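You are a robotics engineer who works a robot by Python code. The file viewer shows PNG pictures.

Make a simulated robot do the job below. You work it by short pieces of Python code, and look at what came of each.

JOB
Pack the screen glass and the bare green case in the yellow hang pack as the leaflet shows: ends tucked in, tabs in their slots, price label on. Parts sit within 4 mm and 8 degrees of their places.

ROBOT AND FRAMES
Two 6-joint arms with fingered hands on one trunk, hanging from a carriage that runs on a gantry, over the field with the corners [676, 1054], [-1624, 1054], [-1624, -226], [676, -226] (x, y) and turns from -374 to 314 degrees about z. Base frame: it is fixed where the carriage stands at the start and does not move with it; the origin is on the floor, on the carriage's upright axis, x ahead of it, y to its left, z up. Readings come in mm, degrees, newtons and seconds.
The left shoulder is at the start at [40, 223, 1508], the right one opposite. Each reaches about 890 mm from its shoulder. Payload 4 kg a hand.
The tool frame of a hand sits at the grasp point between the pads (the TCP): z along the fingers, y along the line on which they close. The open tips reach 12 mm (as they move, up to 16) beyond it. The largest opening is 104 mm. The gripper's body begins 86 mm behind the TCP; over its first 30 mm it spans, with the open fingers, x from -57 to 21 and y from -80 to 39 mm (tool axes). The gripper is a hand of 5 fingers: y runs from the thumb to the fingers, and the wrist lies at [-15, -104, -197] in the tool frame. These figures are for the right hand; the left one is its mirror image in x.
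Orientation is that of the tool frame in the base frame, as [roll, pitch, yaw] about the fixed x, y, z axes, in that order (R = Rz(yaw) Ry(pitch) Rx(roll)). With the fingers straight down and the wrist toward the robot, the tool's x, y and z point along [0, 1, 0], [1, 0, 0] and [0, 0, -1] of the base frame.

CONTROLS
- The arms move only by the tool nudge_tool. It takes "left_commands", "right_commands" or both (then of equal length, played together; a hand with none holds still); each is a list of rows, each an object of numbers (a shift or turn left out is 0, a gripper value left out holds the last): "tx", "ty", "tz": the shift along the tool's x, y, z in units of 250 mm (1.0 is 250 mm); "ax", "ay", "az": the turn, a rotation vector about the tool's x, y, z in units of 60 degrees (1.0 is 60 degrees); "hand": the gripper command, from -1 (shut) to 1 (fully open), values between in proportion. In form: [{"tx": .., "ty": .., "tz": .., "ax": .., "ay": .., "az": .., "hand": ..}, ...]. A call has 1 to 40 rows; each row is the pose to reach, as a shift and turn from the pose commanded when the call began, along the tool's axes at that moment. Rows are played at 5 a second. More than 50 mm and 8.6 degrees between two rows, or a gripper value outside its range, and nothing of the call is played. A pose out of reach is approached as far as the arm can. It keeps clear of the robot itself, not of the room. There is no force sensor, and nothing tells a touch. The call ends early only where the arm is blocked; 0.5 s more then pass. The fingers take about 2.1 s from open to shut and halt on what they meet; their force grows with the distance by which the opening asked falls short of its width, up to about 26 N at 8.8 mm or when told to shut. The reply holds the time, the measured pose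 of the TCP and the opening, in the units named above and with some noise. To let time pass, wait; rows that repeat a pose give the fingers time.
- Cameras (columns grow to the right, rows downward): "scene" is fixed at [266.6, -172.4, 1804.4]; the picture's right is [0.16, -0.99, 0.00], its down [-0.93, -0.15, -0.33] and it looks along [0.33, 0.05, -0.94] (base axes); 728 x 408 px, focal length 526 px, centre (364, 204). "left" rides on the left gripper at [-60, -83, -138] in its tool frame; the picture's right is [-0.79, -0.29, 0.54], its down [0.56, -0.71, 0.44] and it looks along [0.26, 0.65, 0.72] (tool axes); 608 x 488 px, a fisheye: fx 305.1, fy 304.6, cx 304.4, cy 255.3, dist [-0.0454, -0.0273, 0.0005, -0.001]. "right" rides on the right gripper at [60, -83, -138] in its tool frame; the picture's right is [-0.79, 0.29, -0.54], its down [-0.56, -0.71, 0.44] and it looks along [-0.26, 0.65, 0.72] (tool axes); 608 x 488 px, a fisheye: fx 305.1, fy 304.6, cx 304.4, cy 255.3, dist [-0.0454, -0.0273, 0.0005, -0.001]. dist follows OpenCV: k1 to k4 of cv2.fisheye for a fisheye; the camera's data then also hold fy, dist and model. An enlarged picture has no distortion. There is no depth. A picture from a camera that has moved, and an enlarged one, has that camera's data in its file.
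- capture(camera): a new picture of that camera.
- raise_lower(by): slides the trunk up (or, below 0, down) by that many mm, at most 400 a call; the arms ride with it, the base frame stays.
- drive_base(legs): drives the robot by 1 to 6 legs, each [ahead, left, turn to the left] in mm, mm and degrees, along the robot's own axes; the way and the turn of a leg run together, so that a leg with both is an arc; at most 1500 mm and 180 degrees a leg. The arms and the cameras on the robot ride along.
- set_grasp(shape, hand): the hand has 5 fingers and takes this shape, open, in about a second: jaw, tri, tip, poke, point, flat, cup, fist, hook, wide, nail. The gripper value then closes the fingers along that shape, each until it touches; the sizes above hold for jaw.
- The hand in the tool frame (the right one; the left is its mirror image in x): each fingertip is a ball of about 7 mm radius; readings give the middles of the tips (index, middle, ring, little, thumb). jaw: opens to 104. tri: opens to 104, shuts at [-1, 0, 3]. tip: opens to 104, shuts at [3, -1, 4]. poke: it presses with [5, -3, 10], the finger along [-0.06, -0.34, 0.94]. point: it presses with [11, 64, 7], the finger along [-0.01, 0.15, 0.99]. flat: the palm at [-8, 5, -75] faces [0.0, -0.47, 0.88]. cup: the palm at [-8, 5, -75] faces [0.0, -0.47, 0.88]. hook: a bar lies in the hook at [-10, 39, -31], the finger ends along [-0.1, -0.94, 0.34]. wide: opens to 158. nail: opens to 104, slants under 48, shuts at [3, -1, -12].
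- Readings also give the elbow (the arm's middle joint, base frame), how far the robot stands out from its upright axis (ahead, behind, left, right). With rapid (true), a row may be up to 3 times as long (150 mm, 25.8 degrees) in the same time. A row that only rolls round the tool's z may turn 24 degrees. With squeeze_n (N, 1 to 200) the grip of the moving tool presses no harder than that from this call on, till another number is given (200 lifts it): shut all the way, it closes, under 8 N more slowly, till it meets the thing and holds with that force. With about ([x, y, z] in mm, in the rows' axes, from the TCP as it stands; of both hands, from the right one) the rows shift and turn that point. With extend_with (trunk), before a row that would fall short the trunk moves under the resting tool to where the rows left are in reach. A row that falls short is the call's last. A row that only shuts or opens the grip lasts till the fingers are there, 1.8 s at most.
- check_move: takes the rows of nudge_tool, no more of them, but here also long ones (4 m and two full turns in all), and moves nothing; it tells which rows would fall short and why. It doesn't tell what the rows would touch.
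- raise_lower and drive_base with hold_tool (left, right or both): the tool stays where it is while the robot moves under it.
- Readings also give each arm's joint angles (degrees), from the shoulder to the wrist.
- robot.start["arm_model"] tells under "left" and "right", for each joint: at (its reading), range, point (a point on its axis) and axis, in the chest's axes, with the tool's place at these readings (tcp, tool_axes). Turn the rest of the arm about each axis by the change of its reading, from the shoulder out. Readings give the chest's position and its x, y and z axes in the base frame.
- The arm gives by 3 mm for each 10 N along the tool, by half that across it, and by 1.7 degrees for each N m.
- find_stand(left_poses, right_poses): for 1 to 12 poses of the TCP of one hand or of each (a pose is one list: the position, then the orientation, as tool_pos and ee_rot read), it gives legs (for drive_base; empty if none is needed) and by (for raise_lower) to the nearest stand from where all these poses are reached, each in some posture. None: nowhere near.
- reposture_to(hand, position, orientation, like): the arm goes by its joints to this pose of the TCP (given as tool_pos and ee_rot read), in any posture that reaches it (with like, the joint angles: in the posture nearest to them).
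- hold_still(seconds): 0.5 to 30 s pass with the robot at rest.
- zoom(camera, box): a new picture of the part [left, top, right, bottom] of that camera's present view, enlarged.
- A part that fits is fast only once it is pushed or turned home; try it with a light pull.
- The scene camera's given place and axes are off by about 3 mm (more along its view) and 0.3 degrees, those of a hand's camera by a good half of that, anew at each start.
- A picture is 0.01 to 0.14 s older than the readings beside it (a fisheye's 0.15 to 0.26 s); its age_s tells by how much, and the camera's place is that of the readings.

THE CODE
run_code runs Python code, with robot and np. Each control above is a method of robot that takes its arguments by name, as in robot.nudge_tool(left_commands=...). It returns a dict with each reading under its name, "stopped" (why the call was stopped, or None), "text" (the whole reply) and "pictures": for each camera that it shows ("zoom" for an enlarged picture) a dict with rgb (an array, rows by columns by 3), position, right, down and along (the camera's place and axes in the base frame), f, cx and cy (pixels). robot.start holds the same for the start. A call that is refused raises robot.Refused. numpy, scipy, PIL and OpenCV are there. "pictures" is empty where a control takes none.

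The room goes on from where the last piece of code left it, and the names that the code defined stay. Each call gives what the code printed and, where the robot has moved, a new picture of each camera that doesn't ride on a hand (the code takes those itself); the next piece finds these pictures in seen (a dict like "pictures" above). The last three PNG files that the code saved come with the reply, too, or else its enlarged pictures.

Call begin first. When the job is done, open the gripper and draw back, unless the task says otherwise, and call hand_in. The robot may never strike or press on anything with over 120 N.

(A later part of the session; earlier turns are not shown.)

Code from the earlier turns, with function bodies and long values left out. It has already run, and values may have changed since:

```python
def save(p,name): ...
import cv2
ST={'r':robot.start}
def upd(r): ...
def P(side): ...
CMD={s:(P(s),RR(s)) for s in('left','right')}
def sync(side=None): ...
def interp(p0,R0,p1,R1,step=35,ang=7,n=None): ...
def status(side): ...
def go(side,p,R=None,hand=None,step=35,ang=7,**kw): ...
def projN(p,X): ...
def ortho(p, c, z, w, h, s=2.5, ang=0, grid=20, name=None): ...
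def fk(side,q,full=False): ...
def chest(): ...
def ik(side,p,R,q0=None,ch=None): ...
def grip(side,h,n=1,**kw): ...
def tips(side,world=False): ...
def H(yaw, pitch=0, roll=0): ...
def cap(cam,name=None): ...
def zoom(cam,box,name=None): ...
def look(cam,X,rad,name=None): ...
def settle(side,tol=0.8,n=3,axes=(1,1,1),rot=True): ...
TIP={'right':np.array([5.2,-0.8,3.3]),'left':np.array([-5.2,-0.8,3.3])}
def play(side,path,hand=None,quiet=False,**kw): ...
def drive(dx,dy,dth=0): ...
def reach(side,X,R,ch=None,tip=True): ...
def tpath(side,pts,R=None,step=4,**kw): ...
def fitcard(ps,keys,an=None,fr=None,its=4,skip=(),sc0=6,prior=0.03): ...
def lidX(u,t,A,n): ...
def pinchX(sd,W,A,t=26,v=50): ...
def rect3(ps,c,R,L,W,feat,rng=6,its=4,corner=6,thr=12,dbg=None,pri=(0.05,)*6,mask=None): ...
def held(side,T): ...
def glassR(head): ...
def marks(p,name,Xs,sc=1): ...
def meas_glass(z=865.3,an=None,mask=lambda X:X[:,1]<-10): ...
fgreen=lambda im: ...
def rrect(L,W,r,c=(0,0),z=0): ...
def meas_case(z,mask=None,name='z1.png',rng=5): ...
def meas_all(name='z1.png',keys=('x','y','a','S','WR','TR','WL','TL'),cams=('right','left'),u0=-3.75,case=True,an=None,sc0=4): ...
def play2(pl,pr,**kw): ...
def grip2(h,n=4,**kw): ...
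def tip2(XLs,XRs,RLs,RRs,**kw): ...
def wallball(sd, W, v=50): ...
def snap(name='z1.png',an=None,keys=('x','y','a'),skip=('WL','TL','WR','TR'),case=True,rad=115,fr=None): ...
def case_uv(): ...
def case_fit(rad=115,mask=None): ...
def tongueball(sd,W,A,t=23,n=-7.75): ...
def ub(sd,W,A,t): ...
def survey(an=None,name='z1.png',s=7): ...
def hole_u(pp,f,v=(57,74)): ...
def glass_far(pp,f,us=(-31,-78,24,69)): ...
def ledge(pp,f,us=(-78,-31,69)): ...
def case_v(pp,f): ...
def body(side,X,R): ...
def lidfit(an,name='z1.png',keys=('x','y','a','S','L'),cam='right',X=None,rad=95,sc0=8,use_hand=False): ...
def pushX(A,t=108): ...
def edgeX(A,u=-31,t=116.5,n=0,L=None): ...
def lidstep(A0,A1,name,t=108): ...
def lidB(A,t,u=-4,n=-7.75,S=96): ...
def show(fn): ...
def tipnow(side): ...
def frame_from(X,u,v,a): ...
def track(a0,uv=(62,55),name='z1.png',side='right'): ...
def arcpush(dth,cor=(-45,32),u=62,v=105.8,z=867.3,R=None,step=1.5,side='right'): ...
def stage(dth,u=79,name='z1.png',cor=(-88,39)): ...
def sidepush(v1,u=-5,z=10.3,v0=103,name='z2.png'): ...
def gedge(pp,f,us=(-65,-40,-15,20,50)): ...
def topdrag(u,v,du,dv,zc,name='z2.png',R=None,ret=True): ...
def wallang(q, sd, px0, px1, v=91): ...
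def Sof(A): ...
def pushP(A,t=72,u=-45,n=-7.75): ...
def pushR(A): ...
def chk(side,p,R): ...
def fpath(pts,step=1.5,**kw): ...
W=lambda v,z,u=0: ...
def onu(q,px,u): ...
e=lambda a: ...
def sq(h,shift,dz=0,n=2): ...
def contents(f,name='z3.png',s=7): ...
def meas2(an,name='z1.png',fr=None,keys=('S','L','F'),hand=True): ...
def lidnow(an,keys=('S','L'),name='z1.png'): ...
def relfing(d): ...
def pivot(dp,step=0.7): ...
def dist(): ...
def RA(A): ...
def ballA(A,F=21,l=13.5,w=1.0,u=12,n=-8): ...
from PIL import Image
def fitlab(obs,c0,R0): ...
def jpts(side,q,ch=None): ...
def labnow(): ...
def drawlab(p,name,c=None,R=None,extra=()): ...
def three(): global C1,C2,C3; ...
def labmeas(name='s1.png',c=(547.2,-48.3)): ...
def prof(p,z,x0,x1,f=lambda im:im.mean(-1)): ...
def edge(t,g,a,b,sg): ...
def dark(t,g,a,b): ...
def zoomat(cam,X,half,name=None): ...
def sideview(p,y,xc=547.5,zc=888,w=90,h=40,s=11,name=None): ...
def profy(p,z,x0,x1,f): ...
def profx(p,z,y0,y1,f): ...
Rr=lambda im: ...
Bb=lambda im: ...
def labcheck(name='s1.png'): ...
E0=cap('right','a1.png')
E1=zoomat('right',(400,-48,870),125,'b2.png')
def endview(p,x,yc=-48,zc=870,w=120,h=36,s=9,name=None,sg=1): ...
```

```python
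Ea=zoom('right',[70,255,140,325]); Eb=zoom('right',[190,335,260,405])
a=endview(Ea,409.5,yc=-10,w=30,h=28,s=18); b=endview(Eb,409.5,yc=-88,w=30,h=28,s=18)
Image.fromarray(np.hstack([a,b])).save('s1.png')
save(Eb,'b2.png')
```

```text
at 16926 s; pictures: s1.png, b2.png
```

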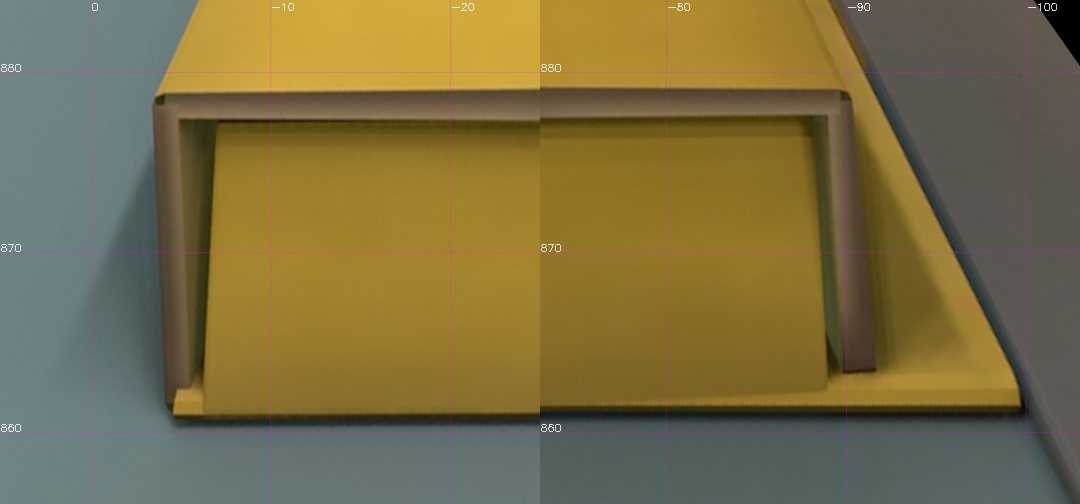

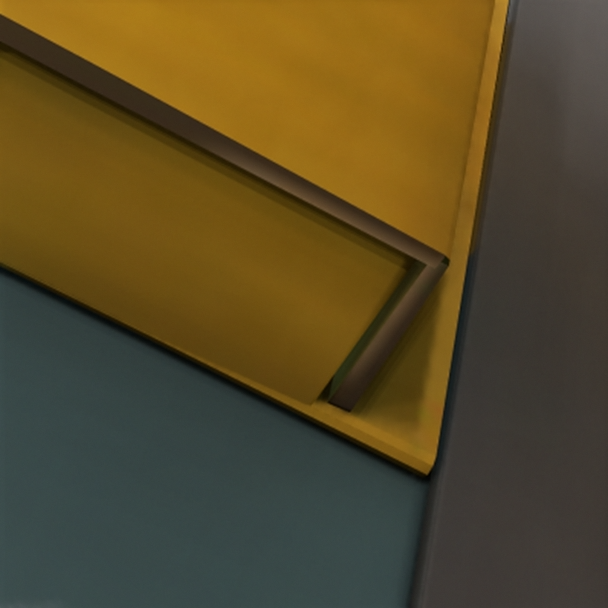

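```python
go('right',(500,-130,960),H(0,15),step=12,ang=4)
G1=zoomat('left',(572,-5,870),34); sideview(G1,-5,xc=572,zc=870,w=44,h=28,s=16,name='l1.png')
G2=zoomat('left',(408,-5,870),34); sideview(G2,-5,xc=410,zc=870,w=44,h=28,s=16,name='b2.png')
print(G1['position'])
```

```text
right pos [ 500.2 -131.2  957.4] rot [164.9  -0.1  90.2] w 0.0 err [ 0.2 -1.2 -2.6] J [-14.   20.3   0.  123.6  11.  -56.3  12. ] t 16928.5
at px [360. 306.]
at px [481. 220.]
[506.9 311.7 938.6]
at 16929 s; pictures: scene, l1.png, b2.png
```

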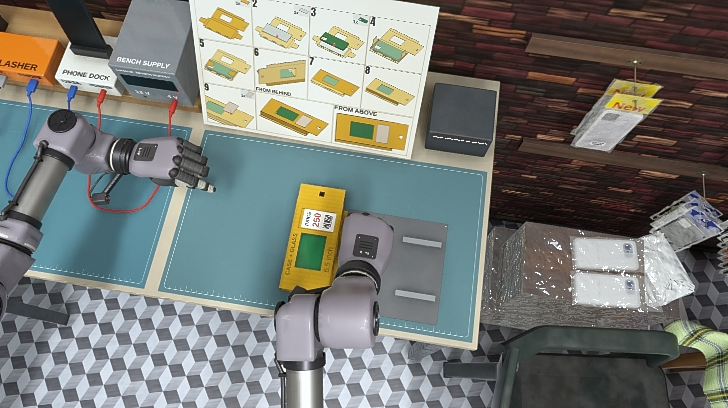

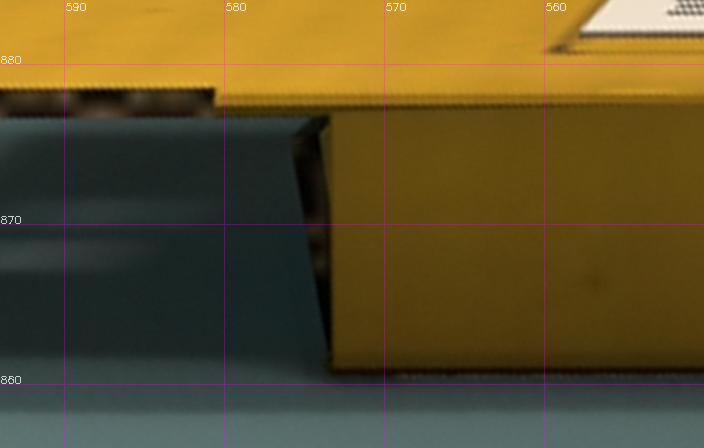

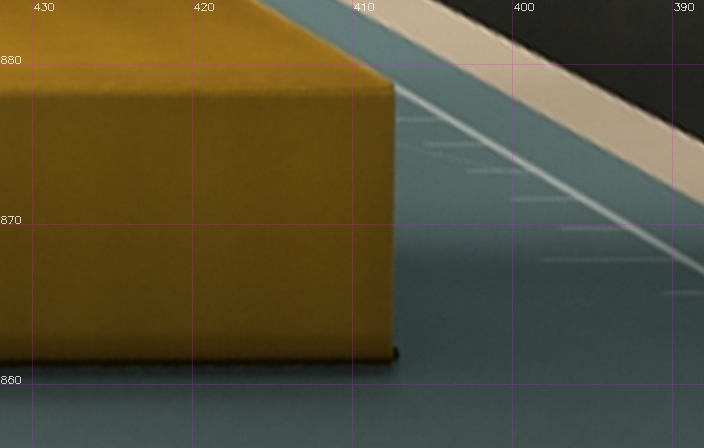

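```python
for X in ((450,-190,912),(450,-35,915)): print(reach('right',X,H(0,28),tip=False))
go('right',(450,-190,915),H(0,28),step=12,ang=4)
upd(robot.hold_still(seconds=1.0))
Ec=zoomat('right',(409,-8,870),34,'b2.png'); print(Ec['position'])
go('right',(450,-35,918),H(0,28),step=12,ang=4)
upd(robot.hold_still(seconds=1.0))
Ed=zoomat('right',(409,-88,870),34,'b3.png'); print(Ed['position'])
a=sideview(Ec,-6.4,xc=411,zc=870,w=24,h=26,s=20); b=sideview(Ed,-88.8,xc=411,zc=870,w=24,h=26,s=20)
Image.fromarray((255*(np.hstack([a,b])/255.)**0.7).astype(np.uint8)).save('s1.png')
```

```text
([-33, 33, 0, 109, -16, -13, 48], 0.0)
([-28, -8, 0, 124, 2, -31, -11], 0.0)
right pos [ 451.3 -192.4  913.3] rot [151.9  -0.2  89.8] w 0.0 err [ 1.3 -2.4 -1.7] J [-32.7  33.6   0.  109.2 -16.4 -12.6  49.1] t 16931.2
at px [  8. 225.]
[ 314.6 -131.1  995.8]
right pos [451.8 -36.8 918.8] rot [151.9  -0.1  89.8] w 0.0 err [ 1.8 -1.8  0.8] J [-27.5  -7.7   0.  124.2   2.2 -31.7  -9.8] t 16935.2
at px [316. 446.]
[ 315.4   23.1 1001.2]
at 16936 s; pictures: scene, b2.png, b3.png, s1.png
```

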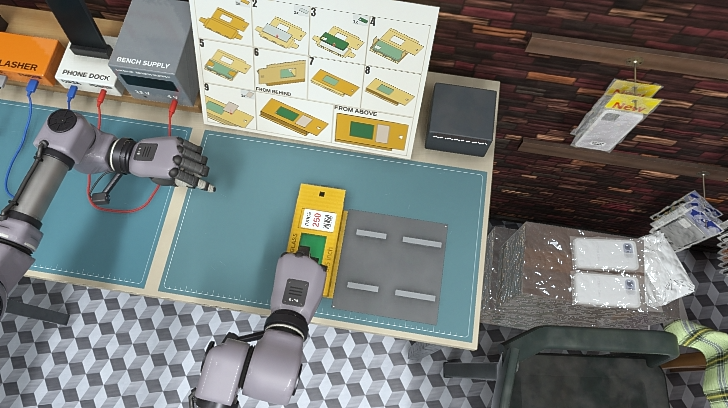

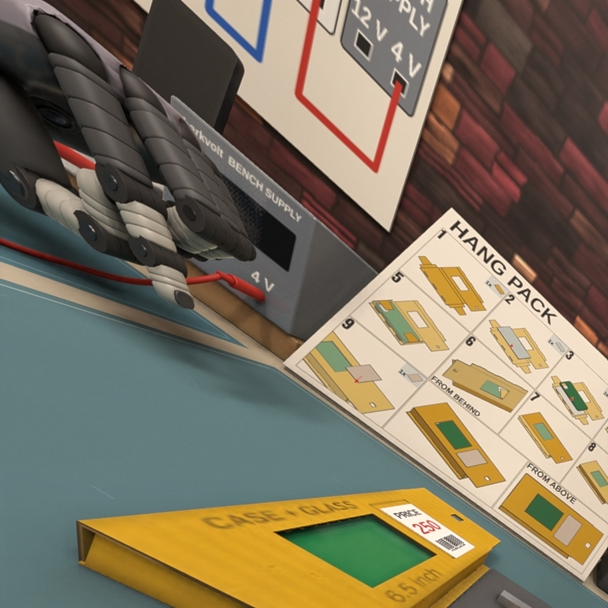

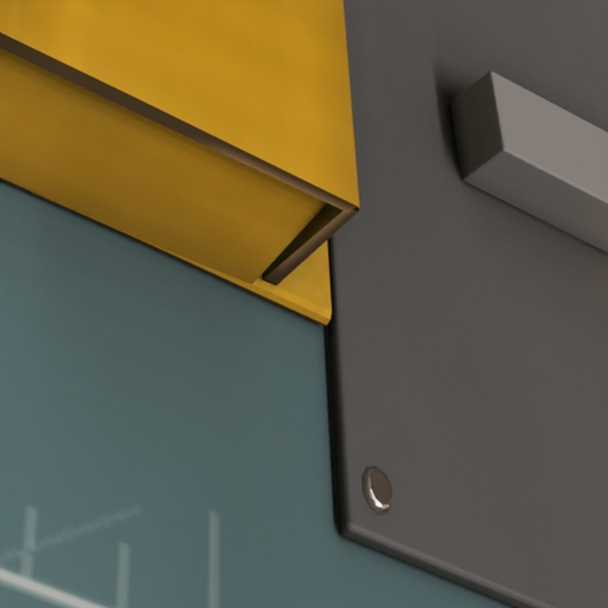

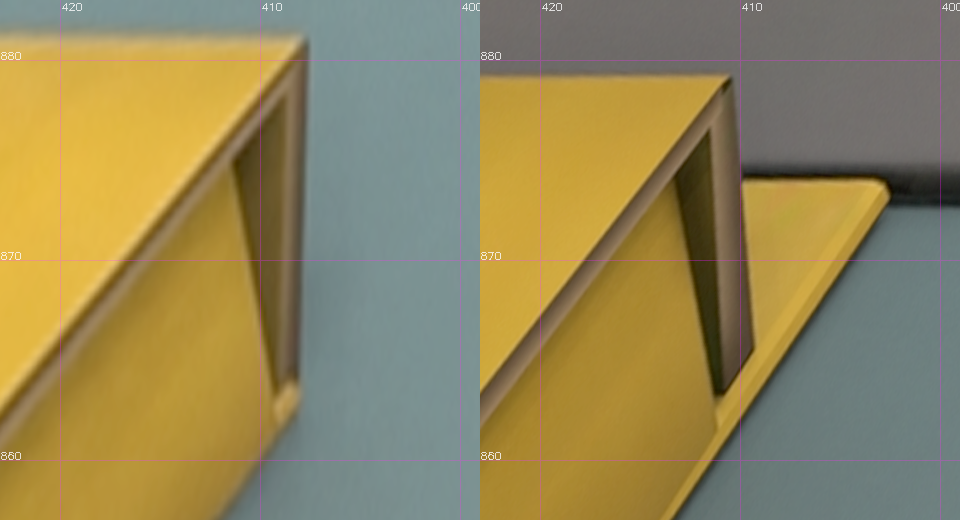

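```python
go('right',(520,-60,1000),H(0,20),step=15,quiet=True)
go('left',(520,290,1010),H(-90,35),step=20,quiet=True)
p0,R0=CMD['right']
path=interp(p0,R0,(480,40,1000),H(90,30),25,6)
q=None;mx=0
for pp,Rq in path:
    q,e_=ik('right',pp,Rq,q0=q); mx=max(mx,e_); assert q[1]>-11
print(mx,q.round(0)); assert mx<0.5
play('right',path)
drive(35,-215,0)
upd(robot.raise_lower(by=-20)); sync()
grip('left',1,3,squeeze_n=200); upd(robot.set_grasp(shape='jaw',hand='left')); grip('left',1,3)
upd(robot.set_grasp(shape='tri',hand='left')); grip('left',-0.58,4)
print(tips('left').round(1).tolist(),tips('right').round(1).tolist(),chest()[0])
print(reach('left',(587,-5,885),H(-90,54),tip=False),reach('left',(640,60,900),H(-90,50),tip=False),reach('right',(432,-55,888),H(90,25),tip=False),reach('right',(490,-50,884),H(90,20),tip=False))
```

```text
5.691693582652905e-11 [ 11.  22.   0. 107.  91. -95. -63.]
right pos [ 479.6   38.8 1001.6] rot [ 149.8    0.2 -179.7] w 0.0 err [-0.4 -1.2  1.6] J [ 11.   22.6   0.  106.6  92.  -95.  -63.8] t 16944.1
['robot x, y, heading: [87.8, 0.8, -0.8]', 'chest position: [87.5, 0.1, 1366.3]'] []
left pos [ 553.3   80.8 1007.9] rot [145.2  -0.1   0.3] w 0.0 err [0. 0. 0.] J [ 15.6   8.3   0.  102.4  81.5 -95.7 -62.7] t 16946.1
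right pos [ 513.  -171.1 1001.3] rot [ 149.9    0.  -179.5] w 0.0 err [0. 0. 0.] J [ 10.9  22.6   0.  106.7  91.9 -95.  -63.6] t 16946.1
[[-6.8, 18.1, 3.8], [10.0, 18.8, 4.9], [26.7, -6.9, -54.9], [42.1, -8.9, -62.1], [0.0, -18.9, 3.0]] [[6.1, 3.8, 4.4], [-10.0, -0.9, 1.7], [-27.2, -4.8, -66.3], [-43.5, -6.7, -70.2], [-1.3, -1.6, 0.9]] [  86.7    0.4 1345.1]
([26, 0, 0, 56, 91, -89, -98], 0.0) ([40, 6, 0, 38, 91, -93, -102], 0.0) ([-4, -5, 0, 114, 59, -102, -74], 0.0) ([6, -9, 0, 104, 50, -103, -75], 0.0)
at 16953 s; pictures: scene
```

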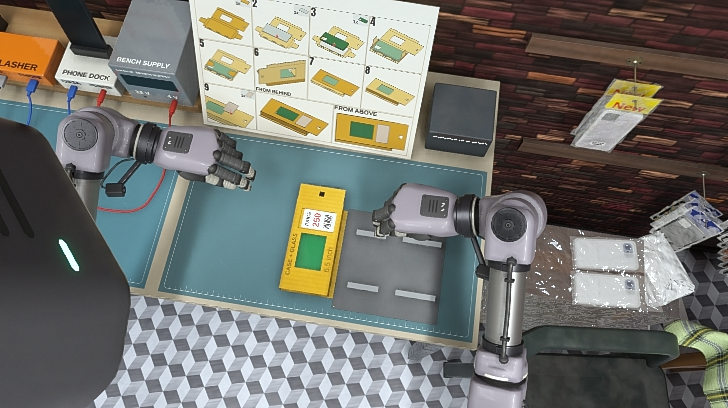

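```python
ZW=look('scene',(500,-48,875),115); ortho(ZW,(510,-48),879.3,130,240,s=4,grid=10,name='s1.png')
RT=H(-90,54); TIP['left']=np.array([0,-18.9,3.0])
tpath('left',[[592,60,930]],RT,step=15,quiet=True)
tpath('left',[[592,22,876]],RT,step=8,quiet=True); settle('left')
go('right',(430,-55,905),H(90,25),step=12,quiet=True)
upd(robot.hold_still(seconds=0.8)); status('left'); print(tips('left',True).round(1).tolist())
L0=cap('left','a1.png'); L1=look('left',(582,0,870),30,'l1.png'); print(L1['position'])
```

```text
left pos [592.5  13.1 892.5] rot [126.    0.2   0.1] w 23.1 err [ 0.5 -0.2 -0.6] J [ 26.2   2.1   0.   57.6  92.8 -90.5 -96. ] t 16961.9
[[585.8, -0.6, 904.9], [602.6, -1.9, 904.8], [619.2, 61.6, 919.1], [634.6, 68.6, 921.7], [592.4, 21.8, 875.4]]
[529.9 172.4 907.2]
at 16962 s; pictures: scene, s1.png, a1.png, l1.png
```

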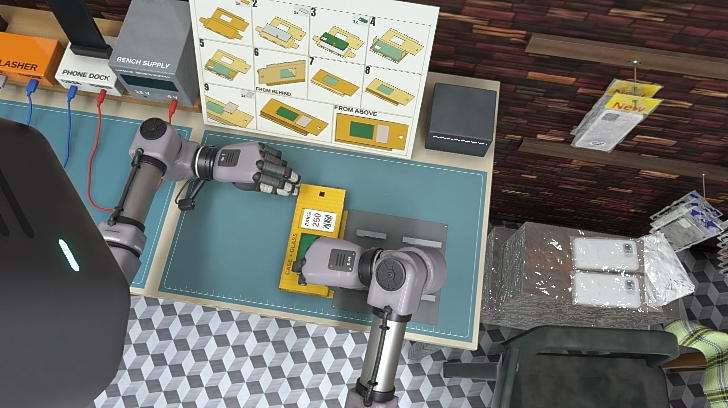

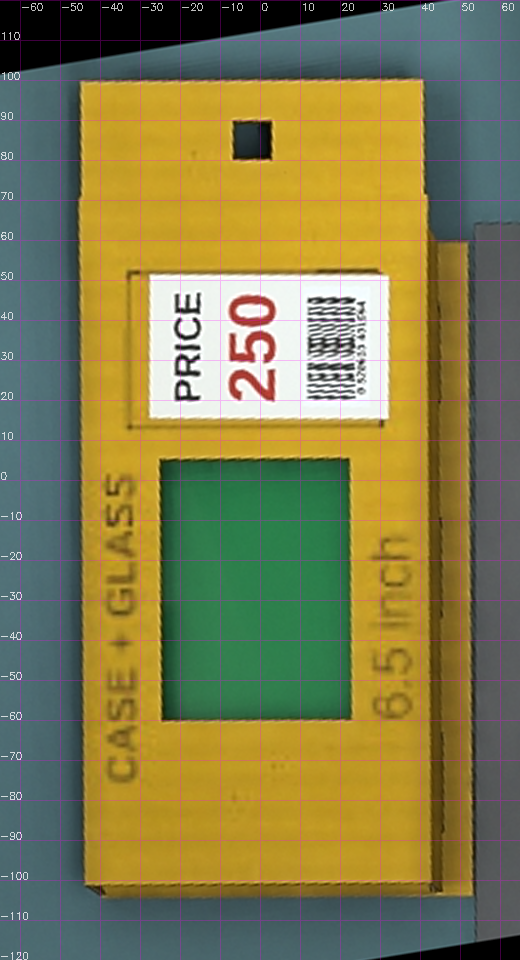

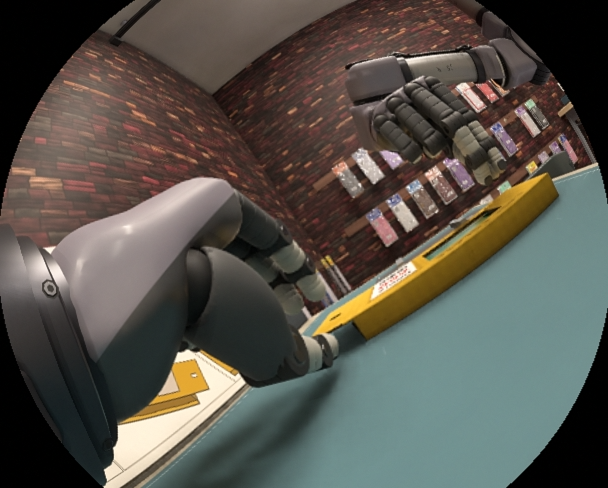

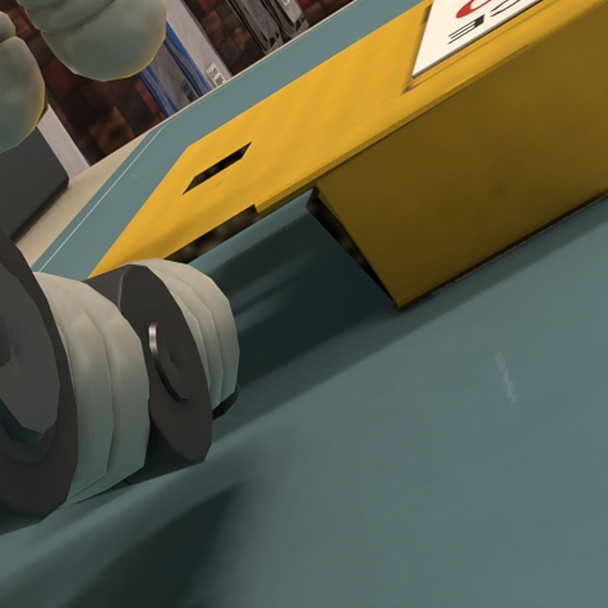

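```python
RT=H(-102,54)
print(reach('left',(581,-11,869.5),RT),body('left',(581,-11,869.5),RT))
go('right',(430,-55,892),step=4,quiet=True); go('right',(430,-55,885.5),step=1.5,quiet=True)
tpath('left',[[591,12,872],[590,8,869.6]],RT,step=3,quiet=True); settle('left',tol=0.6)
upd(robot.hold_still(seconds=0.6)); print(tips('left',True)[4].round(1),P('right'))
L1=look('left',(582,-3,870),26,'b2.png')
tpath('left',[[587,-11,869.6]],RT,step=2,quiet=True)
upd(robot.hold_still(seconds=0.6)); status('left'); print(tips('left',True)[4].round(1))
L1=look('left',(582,-3,870),26,'l1.png')
```

```text
([41, -2, 0, 31, 86, -99, -109], 0.0) {'cam': [554.0, 150.0, 901.0], 'thumbbase': [581.0, 84.0, 893.0], 'thumb': [583.0, 28.0, 890.0], 'wrist': [640.0, 193.0, 918.0], 'little': [643.0, 5.0, 938.0], 'knuck': [592.0, -7.0, 934.0]}
left pos [587.9   3.3 891.5] rot [126.1   0.2 -12.2] w 23.1 err [0. 0. 0.] J [  46.9   -0.2    0.    19.5   86.2 -100.7 -113.6] t 16966.2
Traceback (most recent call last):
  File "code426", line 5, in <module>
    tpath('left',[[591,12,872],[590,8,869.6]],RT,step=3,quiet=True); settle('left',tol=0.6)
    ~~~~~^^^^^^^^^^^^^^^^^^^^^^^^^^^^^^^^^^^^^^^^^^^^^^^^^^^^^^^^^^
  File "code205", line 12, in tpath
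    return play(side,path,**kw)
  File "code204", line 10, in play
    sync(side); status(side); raise Stop(str(why(r)))
                              ^^^^^^^^^^^^^^^^^^^^^^^
Stop: ['left hand out of reach, approached as far as the arm can: row 5 (row 5: the arm is stretched; short by 4.0 mm and 0.0 degrees)']
at 16966 s; pictures: scene
```

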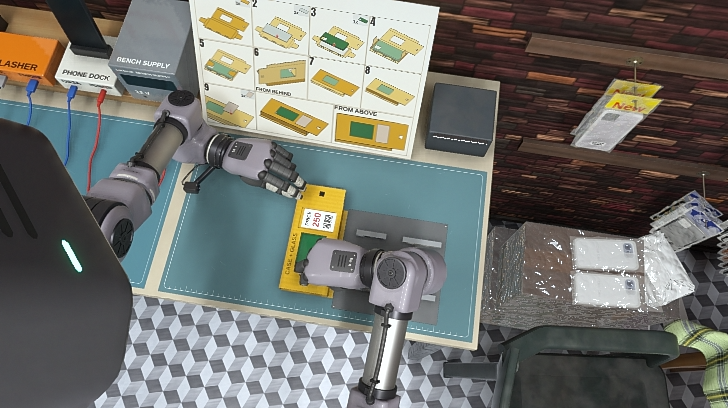

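```python
go('right',(415,-60,940),step=6,quiet=True)
go('left',CMD['left'][0]+[-25,25,50],step=8,quiet=True)
drive(20,0,0); upd(robot.raise_lower(by=-30)); sync(); print(chest()[0])
print(reach('left',(590,8,869.5),RT),reach('right',(430,-55,886),H(90,25),tip=False))
go('right',(430,-55,894),H(90,25),step=6,quiet=True); go('right',(430,-55,885.5),step=1.5,quiet=True)
tpath('left',[[591,16,876],[590,8,869.8]],RT,step=3,quiet=True); settle('left',tol=0.6)
upd(robot.hold_still(seconds=0.6)); status('left'); print(tips('left',True)[4].round(1),P('right'))
L1=look('left',(582,-3,870),26,'l1.png')
```

```text
left pos [582.3   7.  899.4] rot [126.1   0.3 -12.2] w 23.1 err [0. 0. 0.] J [  55.6    0.     0.     2.4   84.7 -100.3 -122.2] t 16970.4
Traceback (most recent call last):
  File "code427", line 3, in <module>
    go('left',CMD['left'][0]+[-25,25,50],step=8,quiet=True)
    ~~^^^^^^^^^^^^^^^^^^^^^^^^^^^^^^^^^^^^^^^^^^^^^^^^^^^^^
  File "code8", line 41, in go
    return play(side,interp(p0,R0,p,R,step,ang),hand,**kw)
  File "code204", line 10, in play
    sync(side); status(side); raise Stop(str(why(r)))
                              ^^^^^^^^^^^^^^^^^^^^^^^
Stop: ['left hand out of reach, approached as far as the arm can: row 2 (row 2: joint 3 at its end (1 is at the shoulder); short by 4.0 mm and 0.0 degrees)']
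at 16970 s; pictures: scene
```

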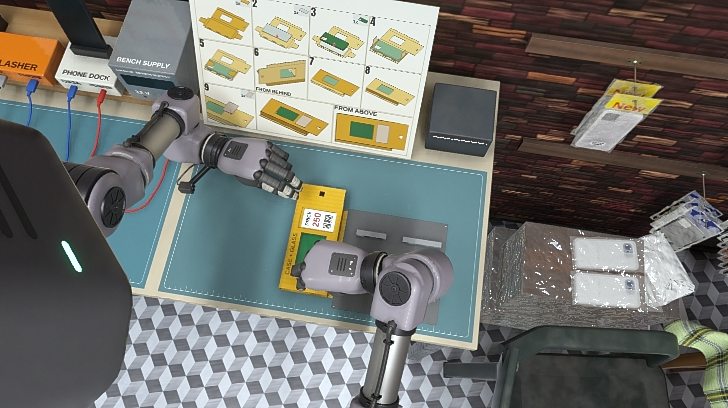

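```python
Xt=np.array([560,50,985.]); Rt=H(-95,48)
q,e_=ik('left',Xt,Rt,q0=[25,5,0,70,90,-90,-90]); print(q.round(1),e_)
q0=np.array(ST['r']['left_joint angles']); c,Rc=chest()
for s in np.linspace(0,1,9):
    a,b,pts=fk('left',q0+(q-q0)*s,True); print((c+Rc.apply(a)).round(0),(Rc*b).as_euler('xyz',degrees=True).round(0),'thumb',(c+Rc.apply(a+b.apply(TIP['left']))).round(0),'wrist',(c+Rc.apply(pts[5])).round(0))
```

```text
[ 19.2   6.9   0.   89.2  93.5 -95.7 -72. ] 6.499447510580311e-13
[582.   7. 900.] [126.   0. -12.] thumb [584.  16. 882.] wrist [644. 220. 931.]
[599.  15. 897.] [127.   0. -11.] thumb [601.  24. 880.] wrist [655. 229. 932.]
[611.  23. 898.] [128.   0.  -9.] thumb [613.  32. 882.] wrist [661. 237. 938.]
[617.  31. 904.] [129.   0.  -8.] thumb [619.  40. 888.] wrist [662. 246. 947.]
[618.  38. 914.] [130.   0.  -7.] thumb [619.  47. 898.] wrist [659. 253. 960.]
[613.  43. 927.] [130.   0.  -6.] thumb [614.  53. 911.] wrist [650. 259. 976.]
[601.  47. 944.] [131.   0.  -5.] thumb [602.  58. 928.] wrist [636. 263. 994.]
[584.  50. 963.] [131.  -0.  -5.] thumb [585.  60. 947.] wrist [ 617.  264. 1016.]
[560.  50. 985.] [132.   0.  -5.] thumb [561.  60. 969.] wrist [ 594.  264. 1039.]
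at 16970 s; pictures: none, as the robot has not moved
```

```python
upd(robot.raise_lower(by=40)); drive(-40,0,0)
Xt=np.array([520,50,1025.])
q,e_=ik('left',Xt,Rt,q0=[25,5,0,70,90,-90,-90]); print(q.round(1),e_)
r=upd(robot.reposture_to(hand='left',position=Xt.tolist(),orientation=Rt.as_euler('xyz',degrees=True).tolist(),like=q.tolist())); sync(); status('left')
go('right',(400,-75,1010),H(90,28),step=12,quiet=True)
drive(62,0,0); upd(robot.raise_lower(by=-70)); sync(); print(chest()[0]); status('left'); status('right')
print(reach('left',(591,16,869.5),RT),reach('right',(430,-55,886),H(90,25),tip=False),reach('right',(490,-50,884),H(90,22),tip=False))
```

```text
['robot x, y, heading: [47.9, 2.4, -0.5]', 'chest position: [48.5, -0.3, 1383.8]'] []
left pos [543.8   9.4 939.7] rot [126.1   0.3 -12.2] w 23.1 err [0. 0. 0.] J [  55.4    0.     0.     2.6   84.7 -100.3 -122.1] t 16972.9
right pos [375.1 -59.7 980.4] rot [154.7   0.  179.9] w 0.0 err [0. 0. 0.] J [  -6.1   -4.9    0.   125.3   61.3 -106.2  -65.3] t 16972.9
[ 18.9   6.8   0.   89.4  93.3 -95.7 -72.1] 1.1047262431279547e-12
left pos [ 519.1   49.6 1025.5] rot [131.7  -0.1  -4.9] w 23.1 err [0. 0. 0.] J [ 18.8   6.8   0.   89.5  93.6 -95.3 -72.1] t 16975.8
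['robot x, y, heading: [110.0, -0.1, -0.9]', 'chest position: [110.9, -1.6, 1383.9]'] []
left pos [ 582.9   50.1 1025.3] rot [132.2   0.   -4.8] w 23.1 err [0. 0. 0.] J [ 18.9   6.7   0.   89.7  93.1 -95.5 -71.8] t 16978.2
right pos [ 463.7  -75.5 1009.7] rot [ 152.    0. -180.] w 0.0 err [0. 0. 0.] J [  -1.2    2.9    0.   124.4   71.6 -102.5  -58.8] t 16978.2
[ 111.    -1.2 1314.4]
left pos [583.   50.5 956.4] rot [132.2  -0.1  -4.7] w 23.1 err [0. 0. 0.] J [ 18.8   6.7   0.   89.6  93.  -95.5 -72. ] t 16979.7
right pos [463.5 -75.4 940.1] rot [ 152.    0. -180.] w 0.0 err [0. 0. 0.] J [  -1.2    2.9    0.   124.3   71.5 -102.4  -58.9] t 16979.7
([29, 1, 0, 58, 91, -102, -93], 0.0) ([-8, -6, 0, 123, 59, -105, -70], 0.0) ([2, -9, 0, 113, 53, -106, -70], 0.0)
at 16980 s; pictures: scene
```

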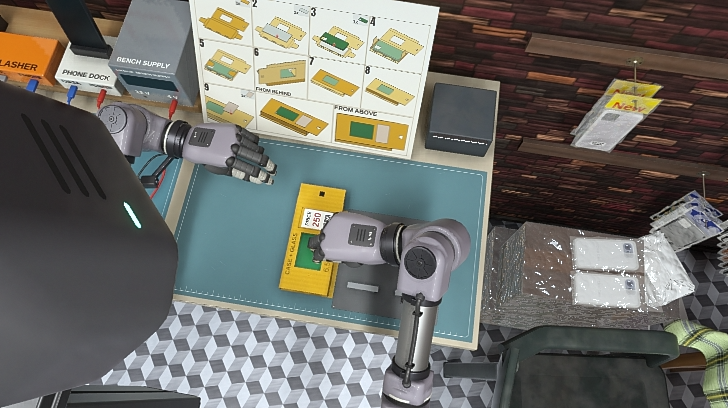

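```python
go('right',(430,-55,896),H(90,25),step=8,quiet=True); go('right',(430,-55,885.5),step=1.5,quiet=True)
tpath('left',[[591,30,900],[591,16,876]],RT,step=6,quiet=True)
tpath('left',[[590,8,869.8]],RT,step=2,quiet=True); settle('left',tol=0.6)
upd(robot.hold_still(seconds=0.6)); status('left'); print(tips('left',True)[4].round(1),P('right'))
L1=look('left',(582,-3,870),26,'l1.png')
```

```text
left pos [587.6  -0.3 886.4] rot [125.9  -0.1 -11.8] w 23.1 err [-0.6  0.2 -0.5] J [  28.5   -0.2    0.    58.5   90.3 -101.2  -93. ] t 16989.9
[589.4   8.2 869.3] [430.4 -54.8 888.3]
at 16990 s; pictures: scene, l1.png
```

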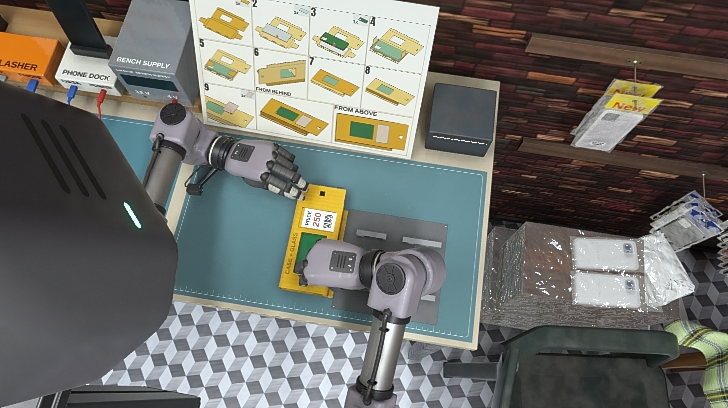

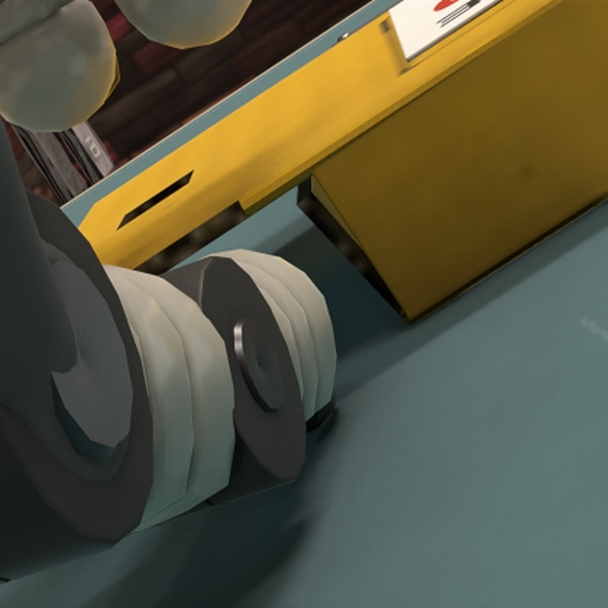

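```python
tpath('left',[[587.5,-11.5,869.8]],RT,step=2,quiet=True)
upd(robot.hold_still(seconds=0.6)); status('left'); print(tips('left',True)[4].round(1),P('right'))
L1=look('left',(580,-4,870),24,'l1.png')
```

```text
left pos [585.2 -19.7 886.3] rot [125.9  -0.2 -11.8] w 21.3 err [-0.5  0.3 -0.6] J [  27.9   -2.5    0.    59.2   88.4 -100.   -92.8] t 16992.8
[587.1 -10.8 868.2] [430.6 -54.1 887.6]
at 16993 s; pictures: scene, l1.png
```

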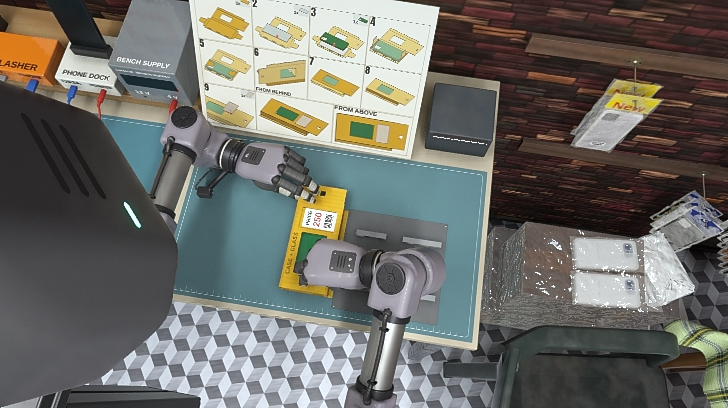

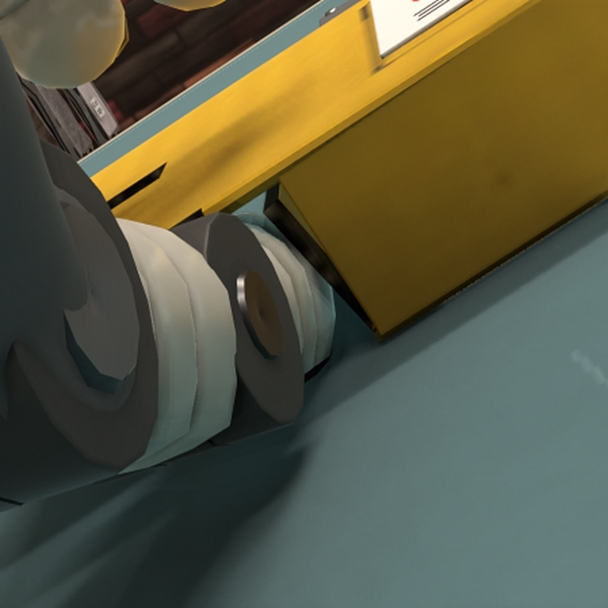

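```python
for x,n in ((582.5,'b2.png'),(579.5,'l1.png')):
    tpath('left',[[x,-11.5,870.0]],RT,step=1,quiet=True)
    upd(robot.hold_still(seconds=0.6)); print(x,tips('left',True)[4].round(1),tips('left')[4],P('left')-CMD['left'][0],P('right'))
    L1=look('left',(578,-4,870),24,n)
```

```text
582.5 [584.3 -10.8 870.2] [  0.  -20.8   2.9] [ 1.5 -0.4  1.6] [430.  -54.  887.8]
579.5 [581.7 -11.1 870.9] [ -0.1 -18.8   2.8] [2.2 0.3 0.6] [430.4 -54.1 887.8]
at 16997 s; pictures: scene, b2.png, l1.png
```

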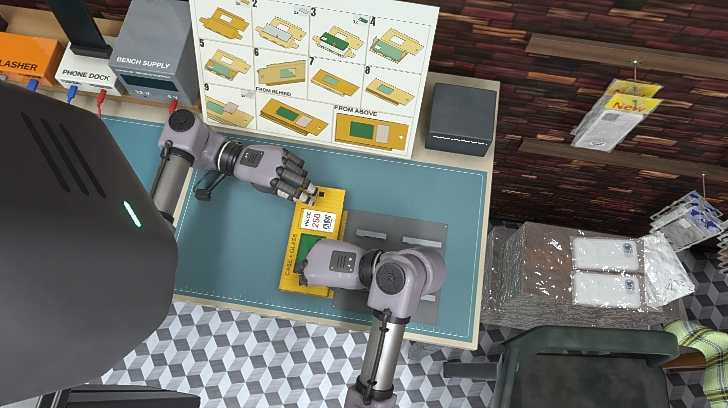

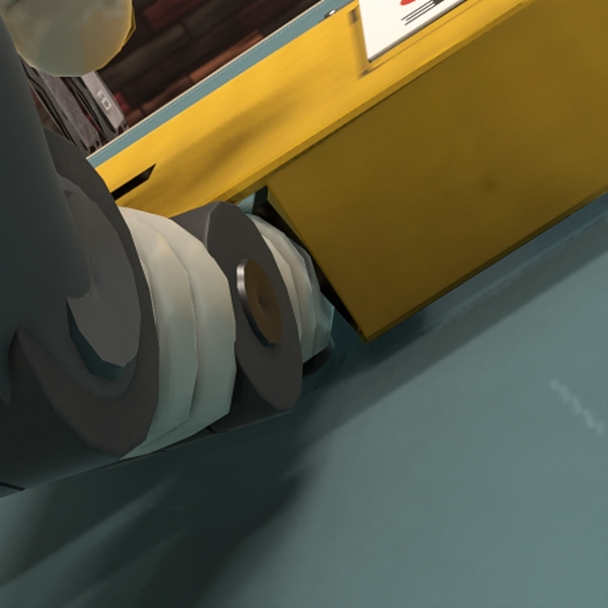

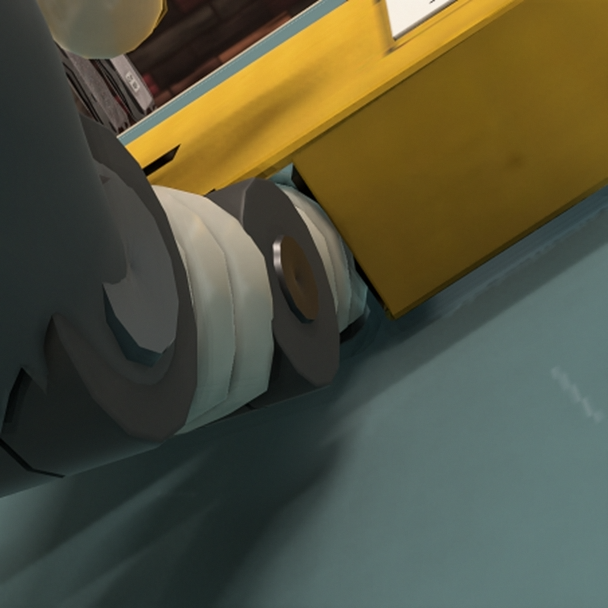

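```python
tpath('left',[[577.8,-11.5,869.5]],RT,step=0.8,quiet=True)
upd(robot.hold_still(seconds=1.5)); print(tips('left',True)[4].round(1),tips('left')[4],P('left')-CMD['left'][0],P('right'))
L1=look('left',(578,-4,870),24,'b2.png')
tpath('left',[[587,-11,869.8],[590,8,870],[600,25,876]],RT,step=1.5,quiet=True)
upd(robot.hold_still(seconds=1.0))
L1=look('left',(578,-4,870),22,'l1.png'); print(L1['position'])
sideview(L1,-6,xc=574,zc=870,w=30,h=26,s=22,name='s1.png');
```

```text
[578.7  -9.2 870.6] [ -0.1 -18.8   2.8] [0.9 2.2 0.9] [430.2 -54.2 887.8]
[570.9 184.9 908.5]
at 17007 s; pictures: scene, b2.png, l1.png, s1.png
```

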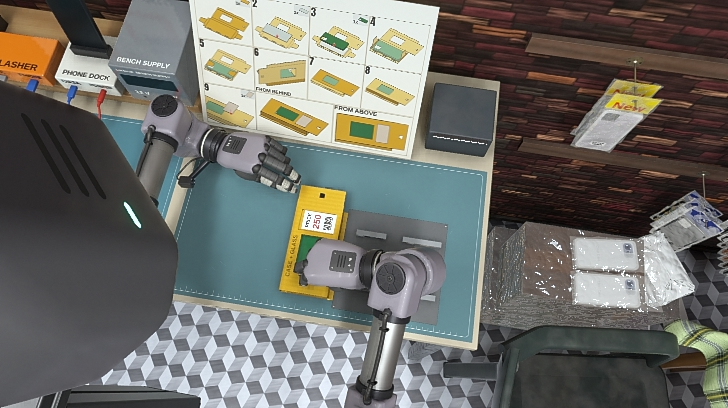

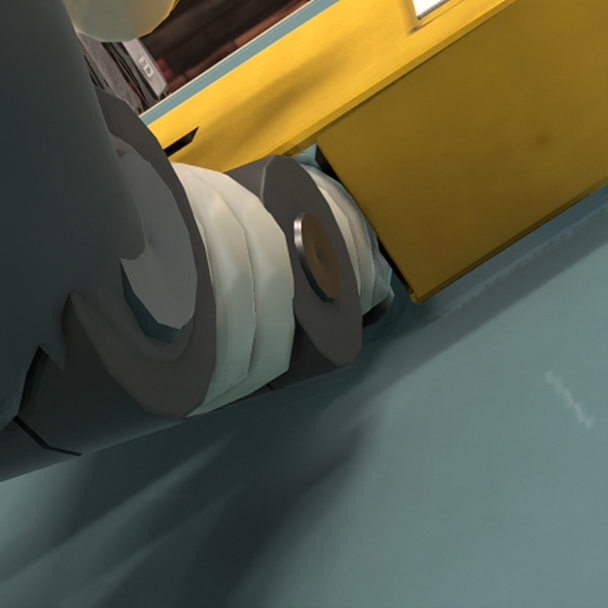

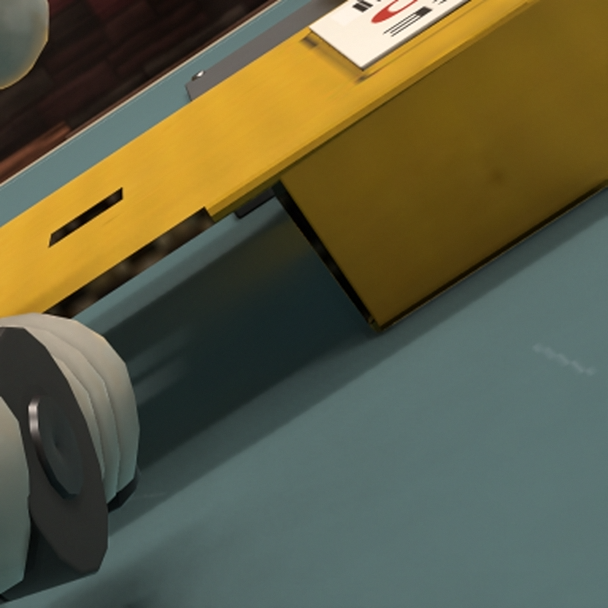

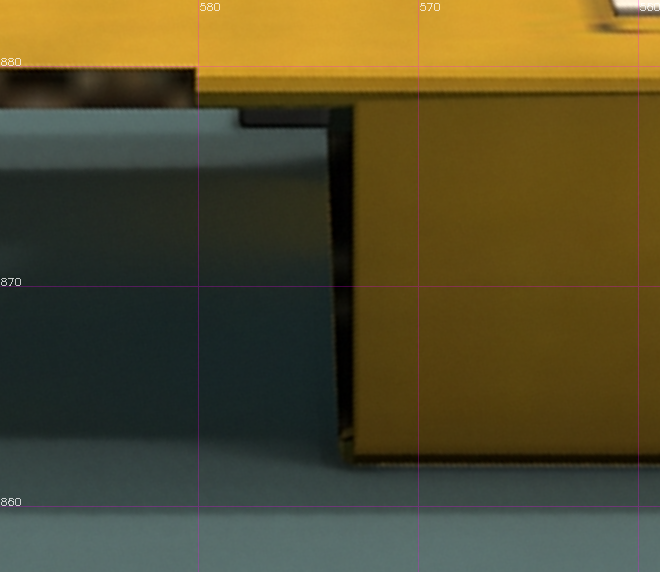

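```python
tpath('left',[[590,35,905]],RT,step=6,quiet=True)
grip('left',-1,4); TIP['left']=np.array([1,0,3.])
go('right',(430,-55,905),step=3,quiet=True)
def nearwall(name='s1.png'):
    go('right',(415,-60,905),H(90,40),step=10,quiet=True)
    upd(robot.hold_still(seconds=0.8))
    p=zoomat('right',(407,-6,870),34); print(p['position'])
    im=sideview(p,-6.4,xc=408,zc=870,w=24,h=26,s=22)
    Image.fromarray((255*(im/255.)**0.7).astype(np.uint8)).save(name); return p
print(reach('right',(415,-60,905),H(90,40),tip=False),body('right',(415,-60,905),H(90,40)))
Wn0=nearwall()
ZW=look('scene',(500,-48,875),115); ortho(ZW,(510,-48),879.3,130,240,s=4,grid=10,name='b2.png');
```

```text
([-12, 7, 0, 121, 84, -91, -71], 0.0) {'cam': [360.0, -214.0, 960.0], 'thumbbase': [400.0, -159.0, 938.0], 'thumb': [414.0, -106.0, 922.0], 'wrist': [435.0, -268.0, 991.0], 'little': [477.0, -85.0, 966.0], 'knuck': [430.0, -64.0, 957.0]}
at px [256. 316.]
[ 353.3 -210.4  956.7]
at 17015 s; pictures: scene, s1.png, b2.png
```

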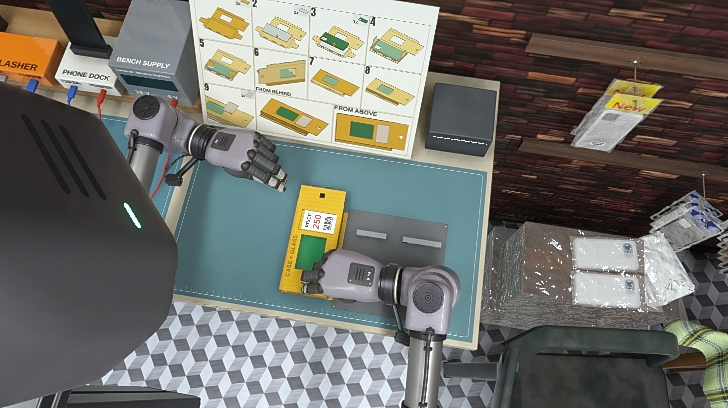

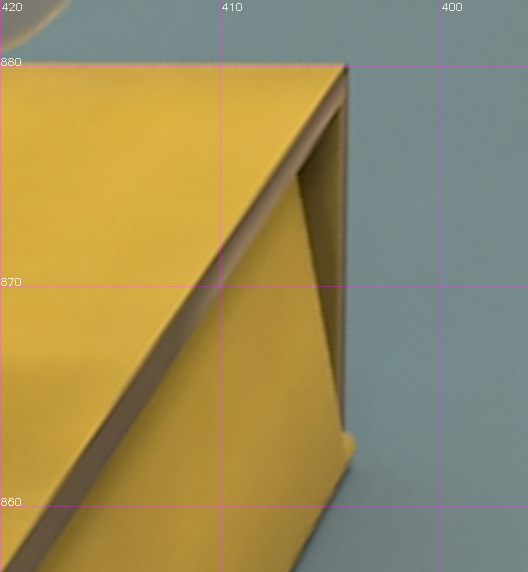

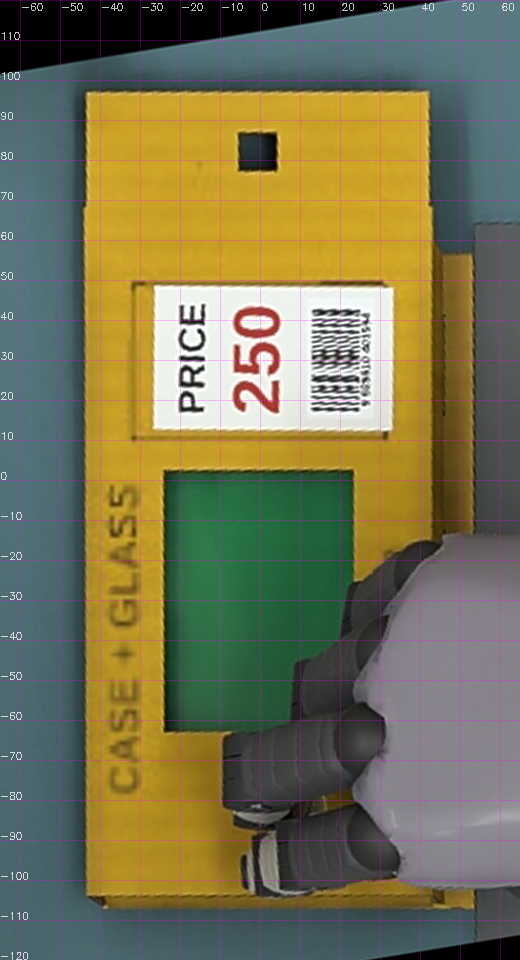

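```python
RLh=H(-90,30); RRh=H(90,28)
print(reach('left',(560,-14,886),RLh,tip=False),reach('right',(484,-50,881),RRh,tip=False))
go('right',(484,-50,905),RRh,step=8,quiet=True)
go('left',(560,-14,905),RLh,step=8,quiet=True)
go('left',(560,-14,891),step=4,quiet=True); go('left',(560,-14,885),step=1.5,quiet=True)
go('right',(484,-50,887),step=4,quiet=True); go('right',(484,-50,880.2),step=1.5,quiet=True)
upd(robot.hold_still(seconds=0.6)); print('L',P('left'),'R',P('right'),tips('right',True)[[0,1,4]].round(1).tolist())
K0=look('right',(480,-50,878),40,'b2.png')
for x in (481,478,475):
    go('right',(x,-50,880.2),step=0.75,quiet=True); upd(robot.hold_still(seconds=0.5)); print(x,'L',P('left'),'R',P('right'),tips('right',True)[[0,1,4]].round(1).tolist())
K1=look('right',(480,-50,878),40,'b3.png')
ZW=look('scene',(410,-15,872),25); ortho(ZW,(410,-15),872,40,30,s=16,grid=10,name='s1.png');
```

```text
([12, -11, 0, 96, 57, -98, -73], 0.0) ([0, -4, 0, 112, 63, -101, -71], 0.0)
L [561.5 -12.9 890.2] R [485.1 -50.7 883. ] [[479.0, -44.3, 881.4], [495.4, -50.6, 880.7], [485.0, -50.9, 883.9]]
481 L [561.5 -12.9 890.2] R [482.4 -51.2 883. ] [[476.3, -44.8, 881.4], [492.7, -51.1, 880.7], [482.3, -51.4, 883.9]]
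478 L [561.6 -12.9 890.2] R [480.3 -50.2 882.6] [[474.2, -43.8, 881.0], [490.6, -50.1, 880.3], [480.2, -50.4, 883.5]]
475 L [561.5 -12.9 890.2] R [476.8 -50.5 882.6] [[470.7, -44.1, 881.0], [487.1, -50.4, 880.3], [476.7, -50.7, 883.5]]
at 17032 s; pictures: scene, b2.png, b3.png, s1.png
```

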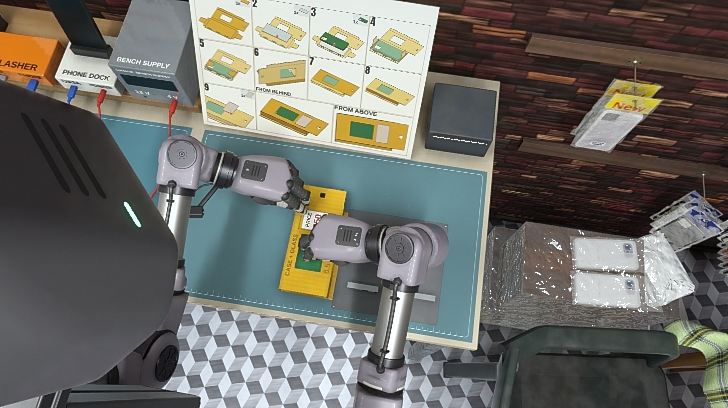

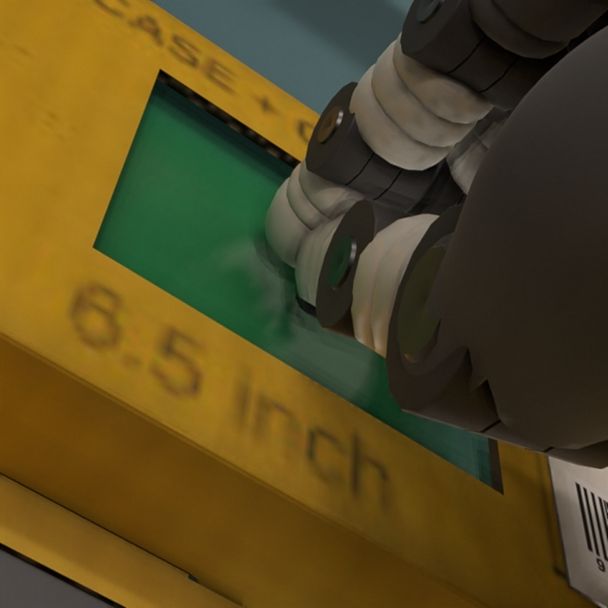

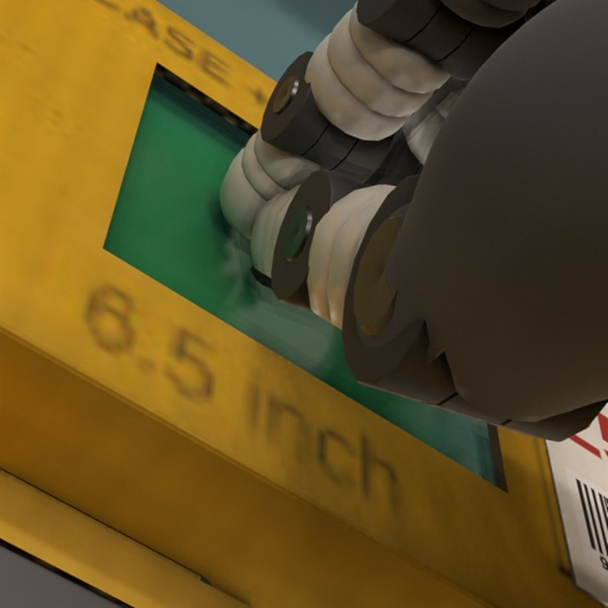

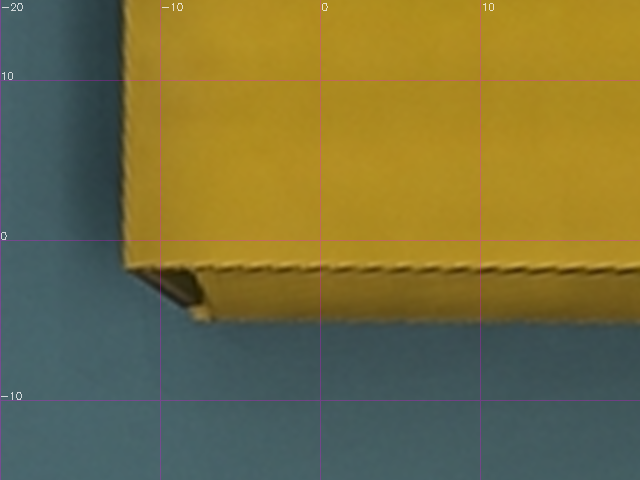

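```python
go('right',(476.5,-50,886),step=1.5,quiet=True); go('right',(470,-55,908),step=5,quiet=True)
Wn1=nearwall()
```

```text
at px [256. 315.]
[ 354.6 -210.6  956.2]
at 17039 s; pictures: scene, s1.png
```

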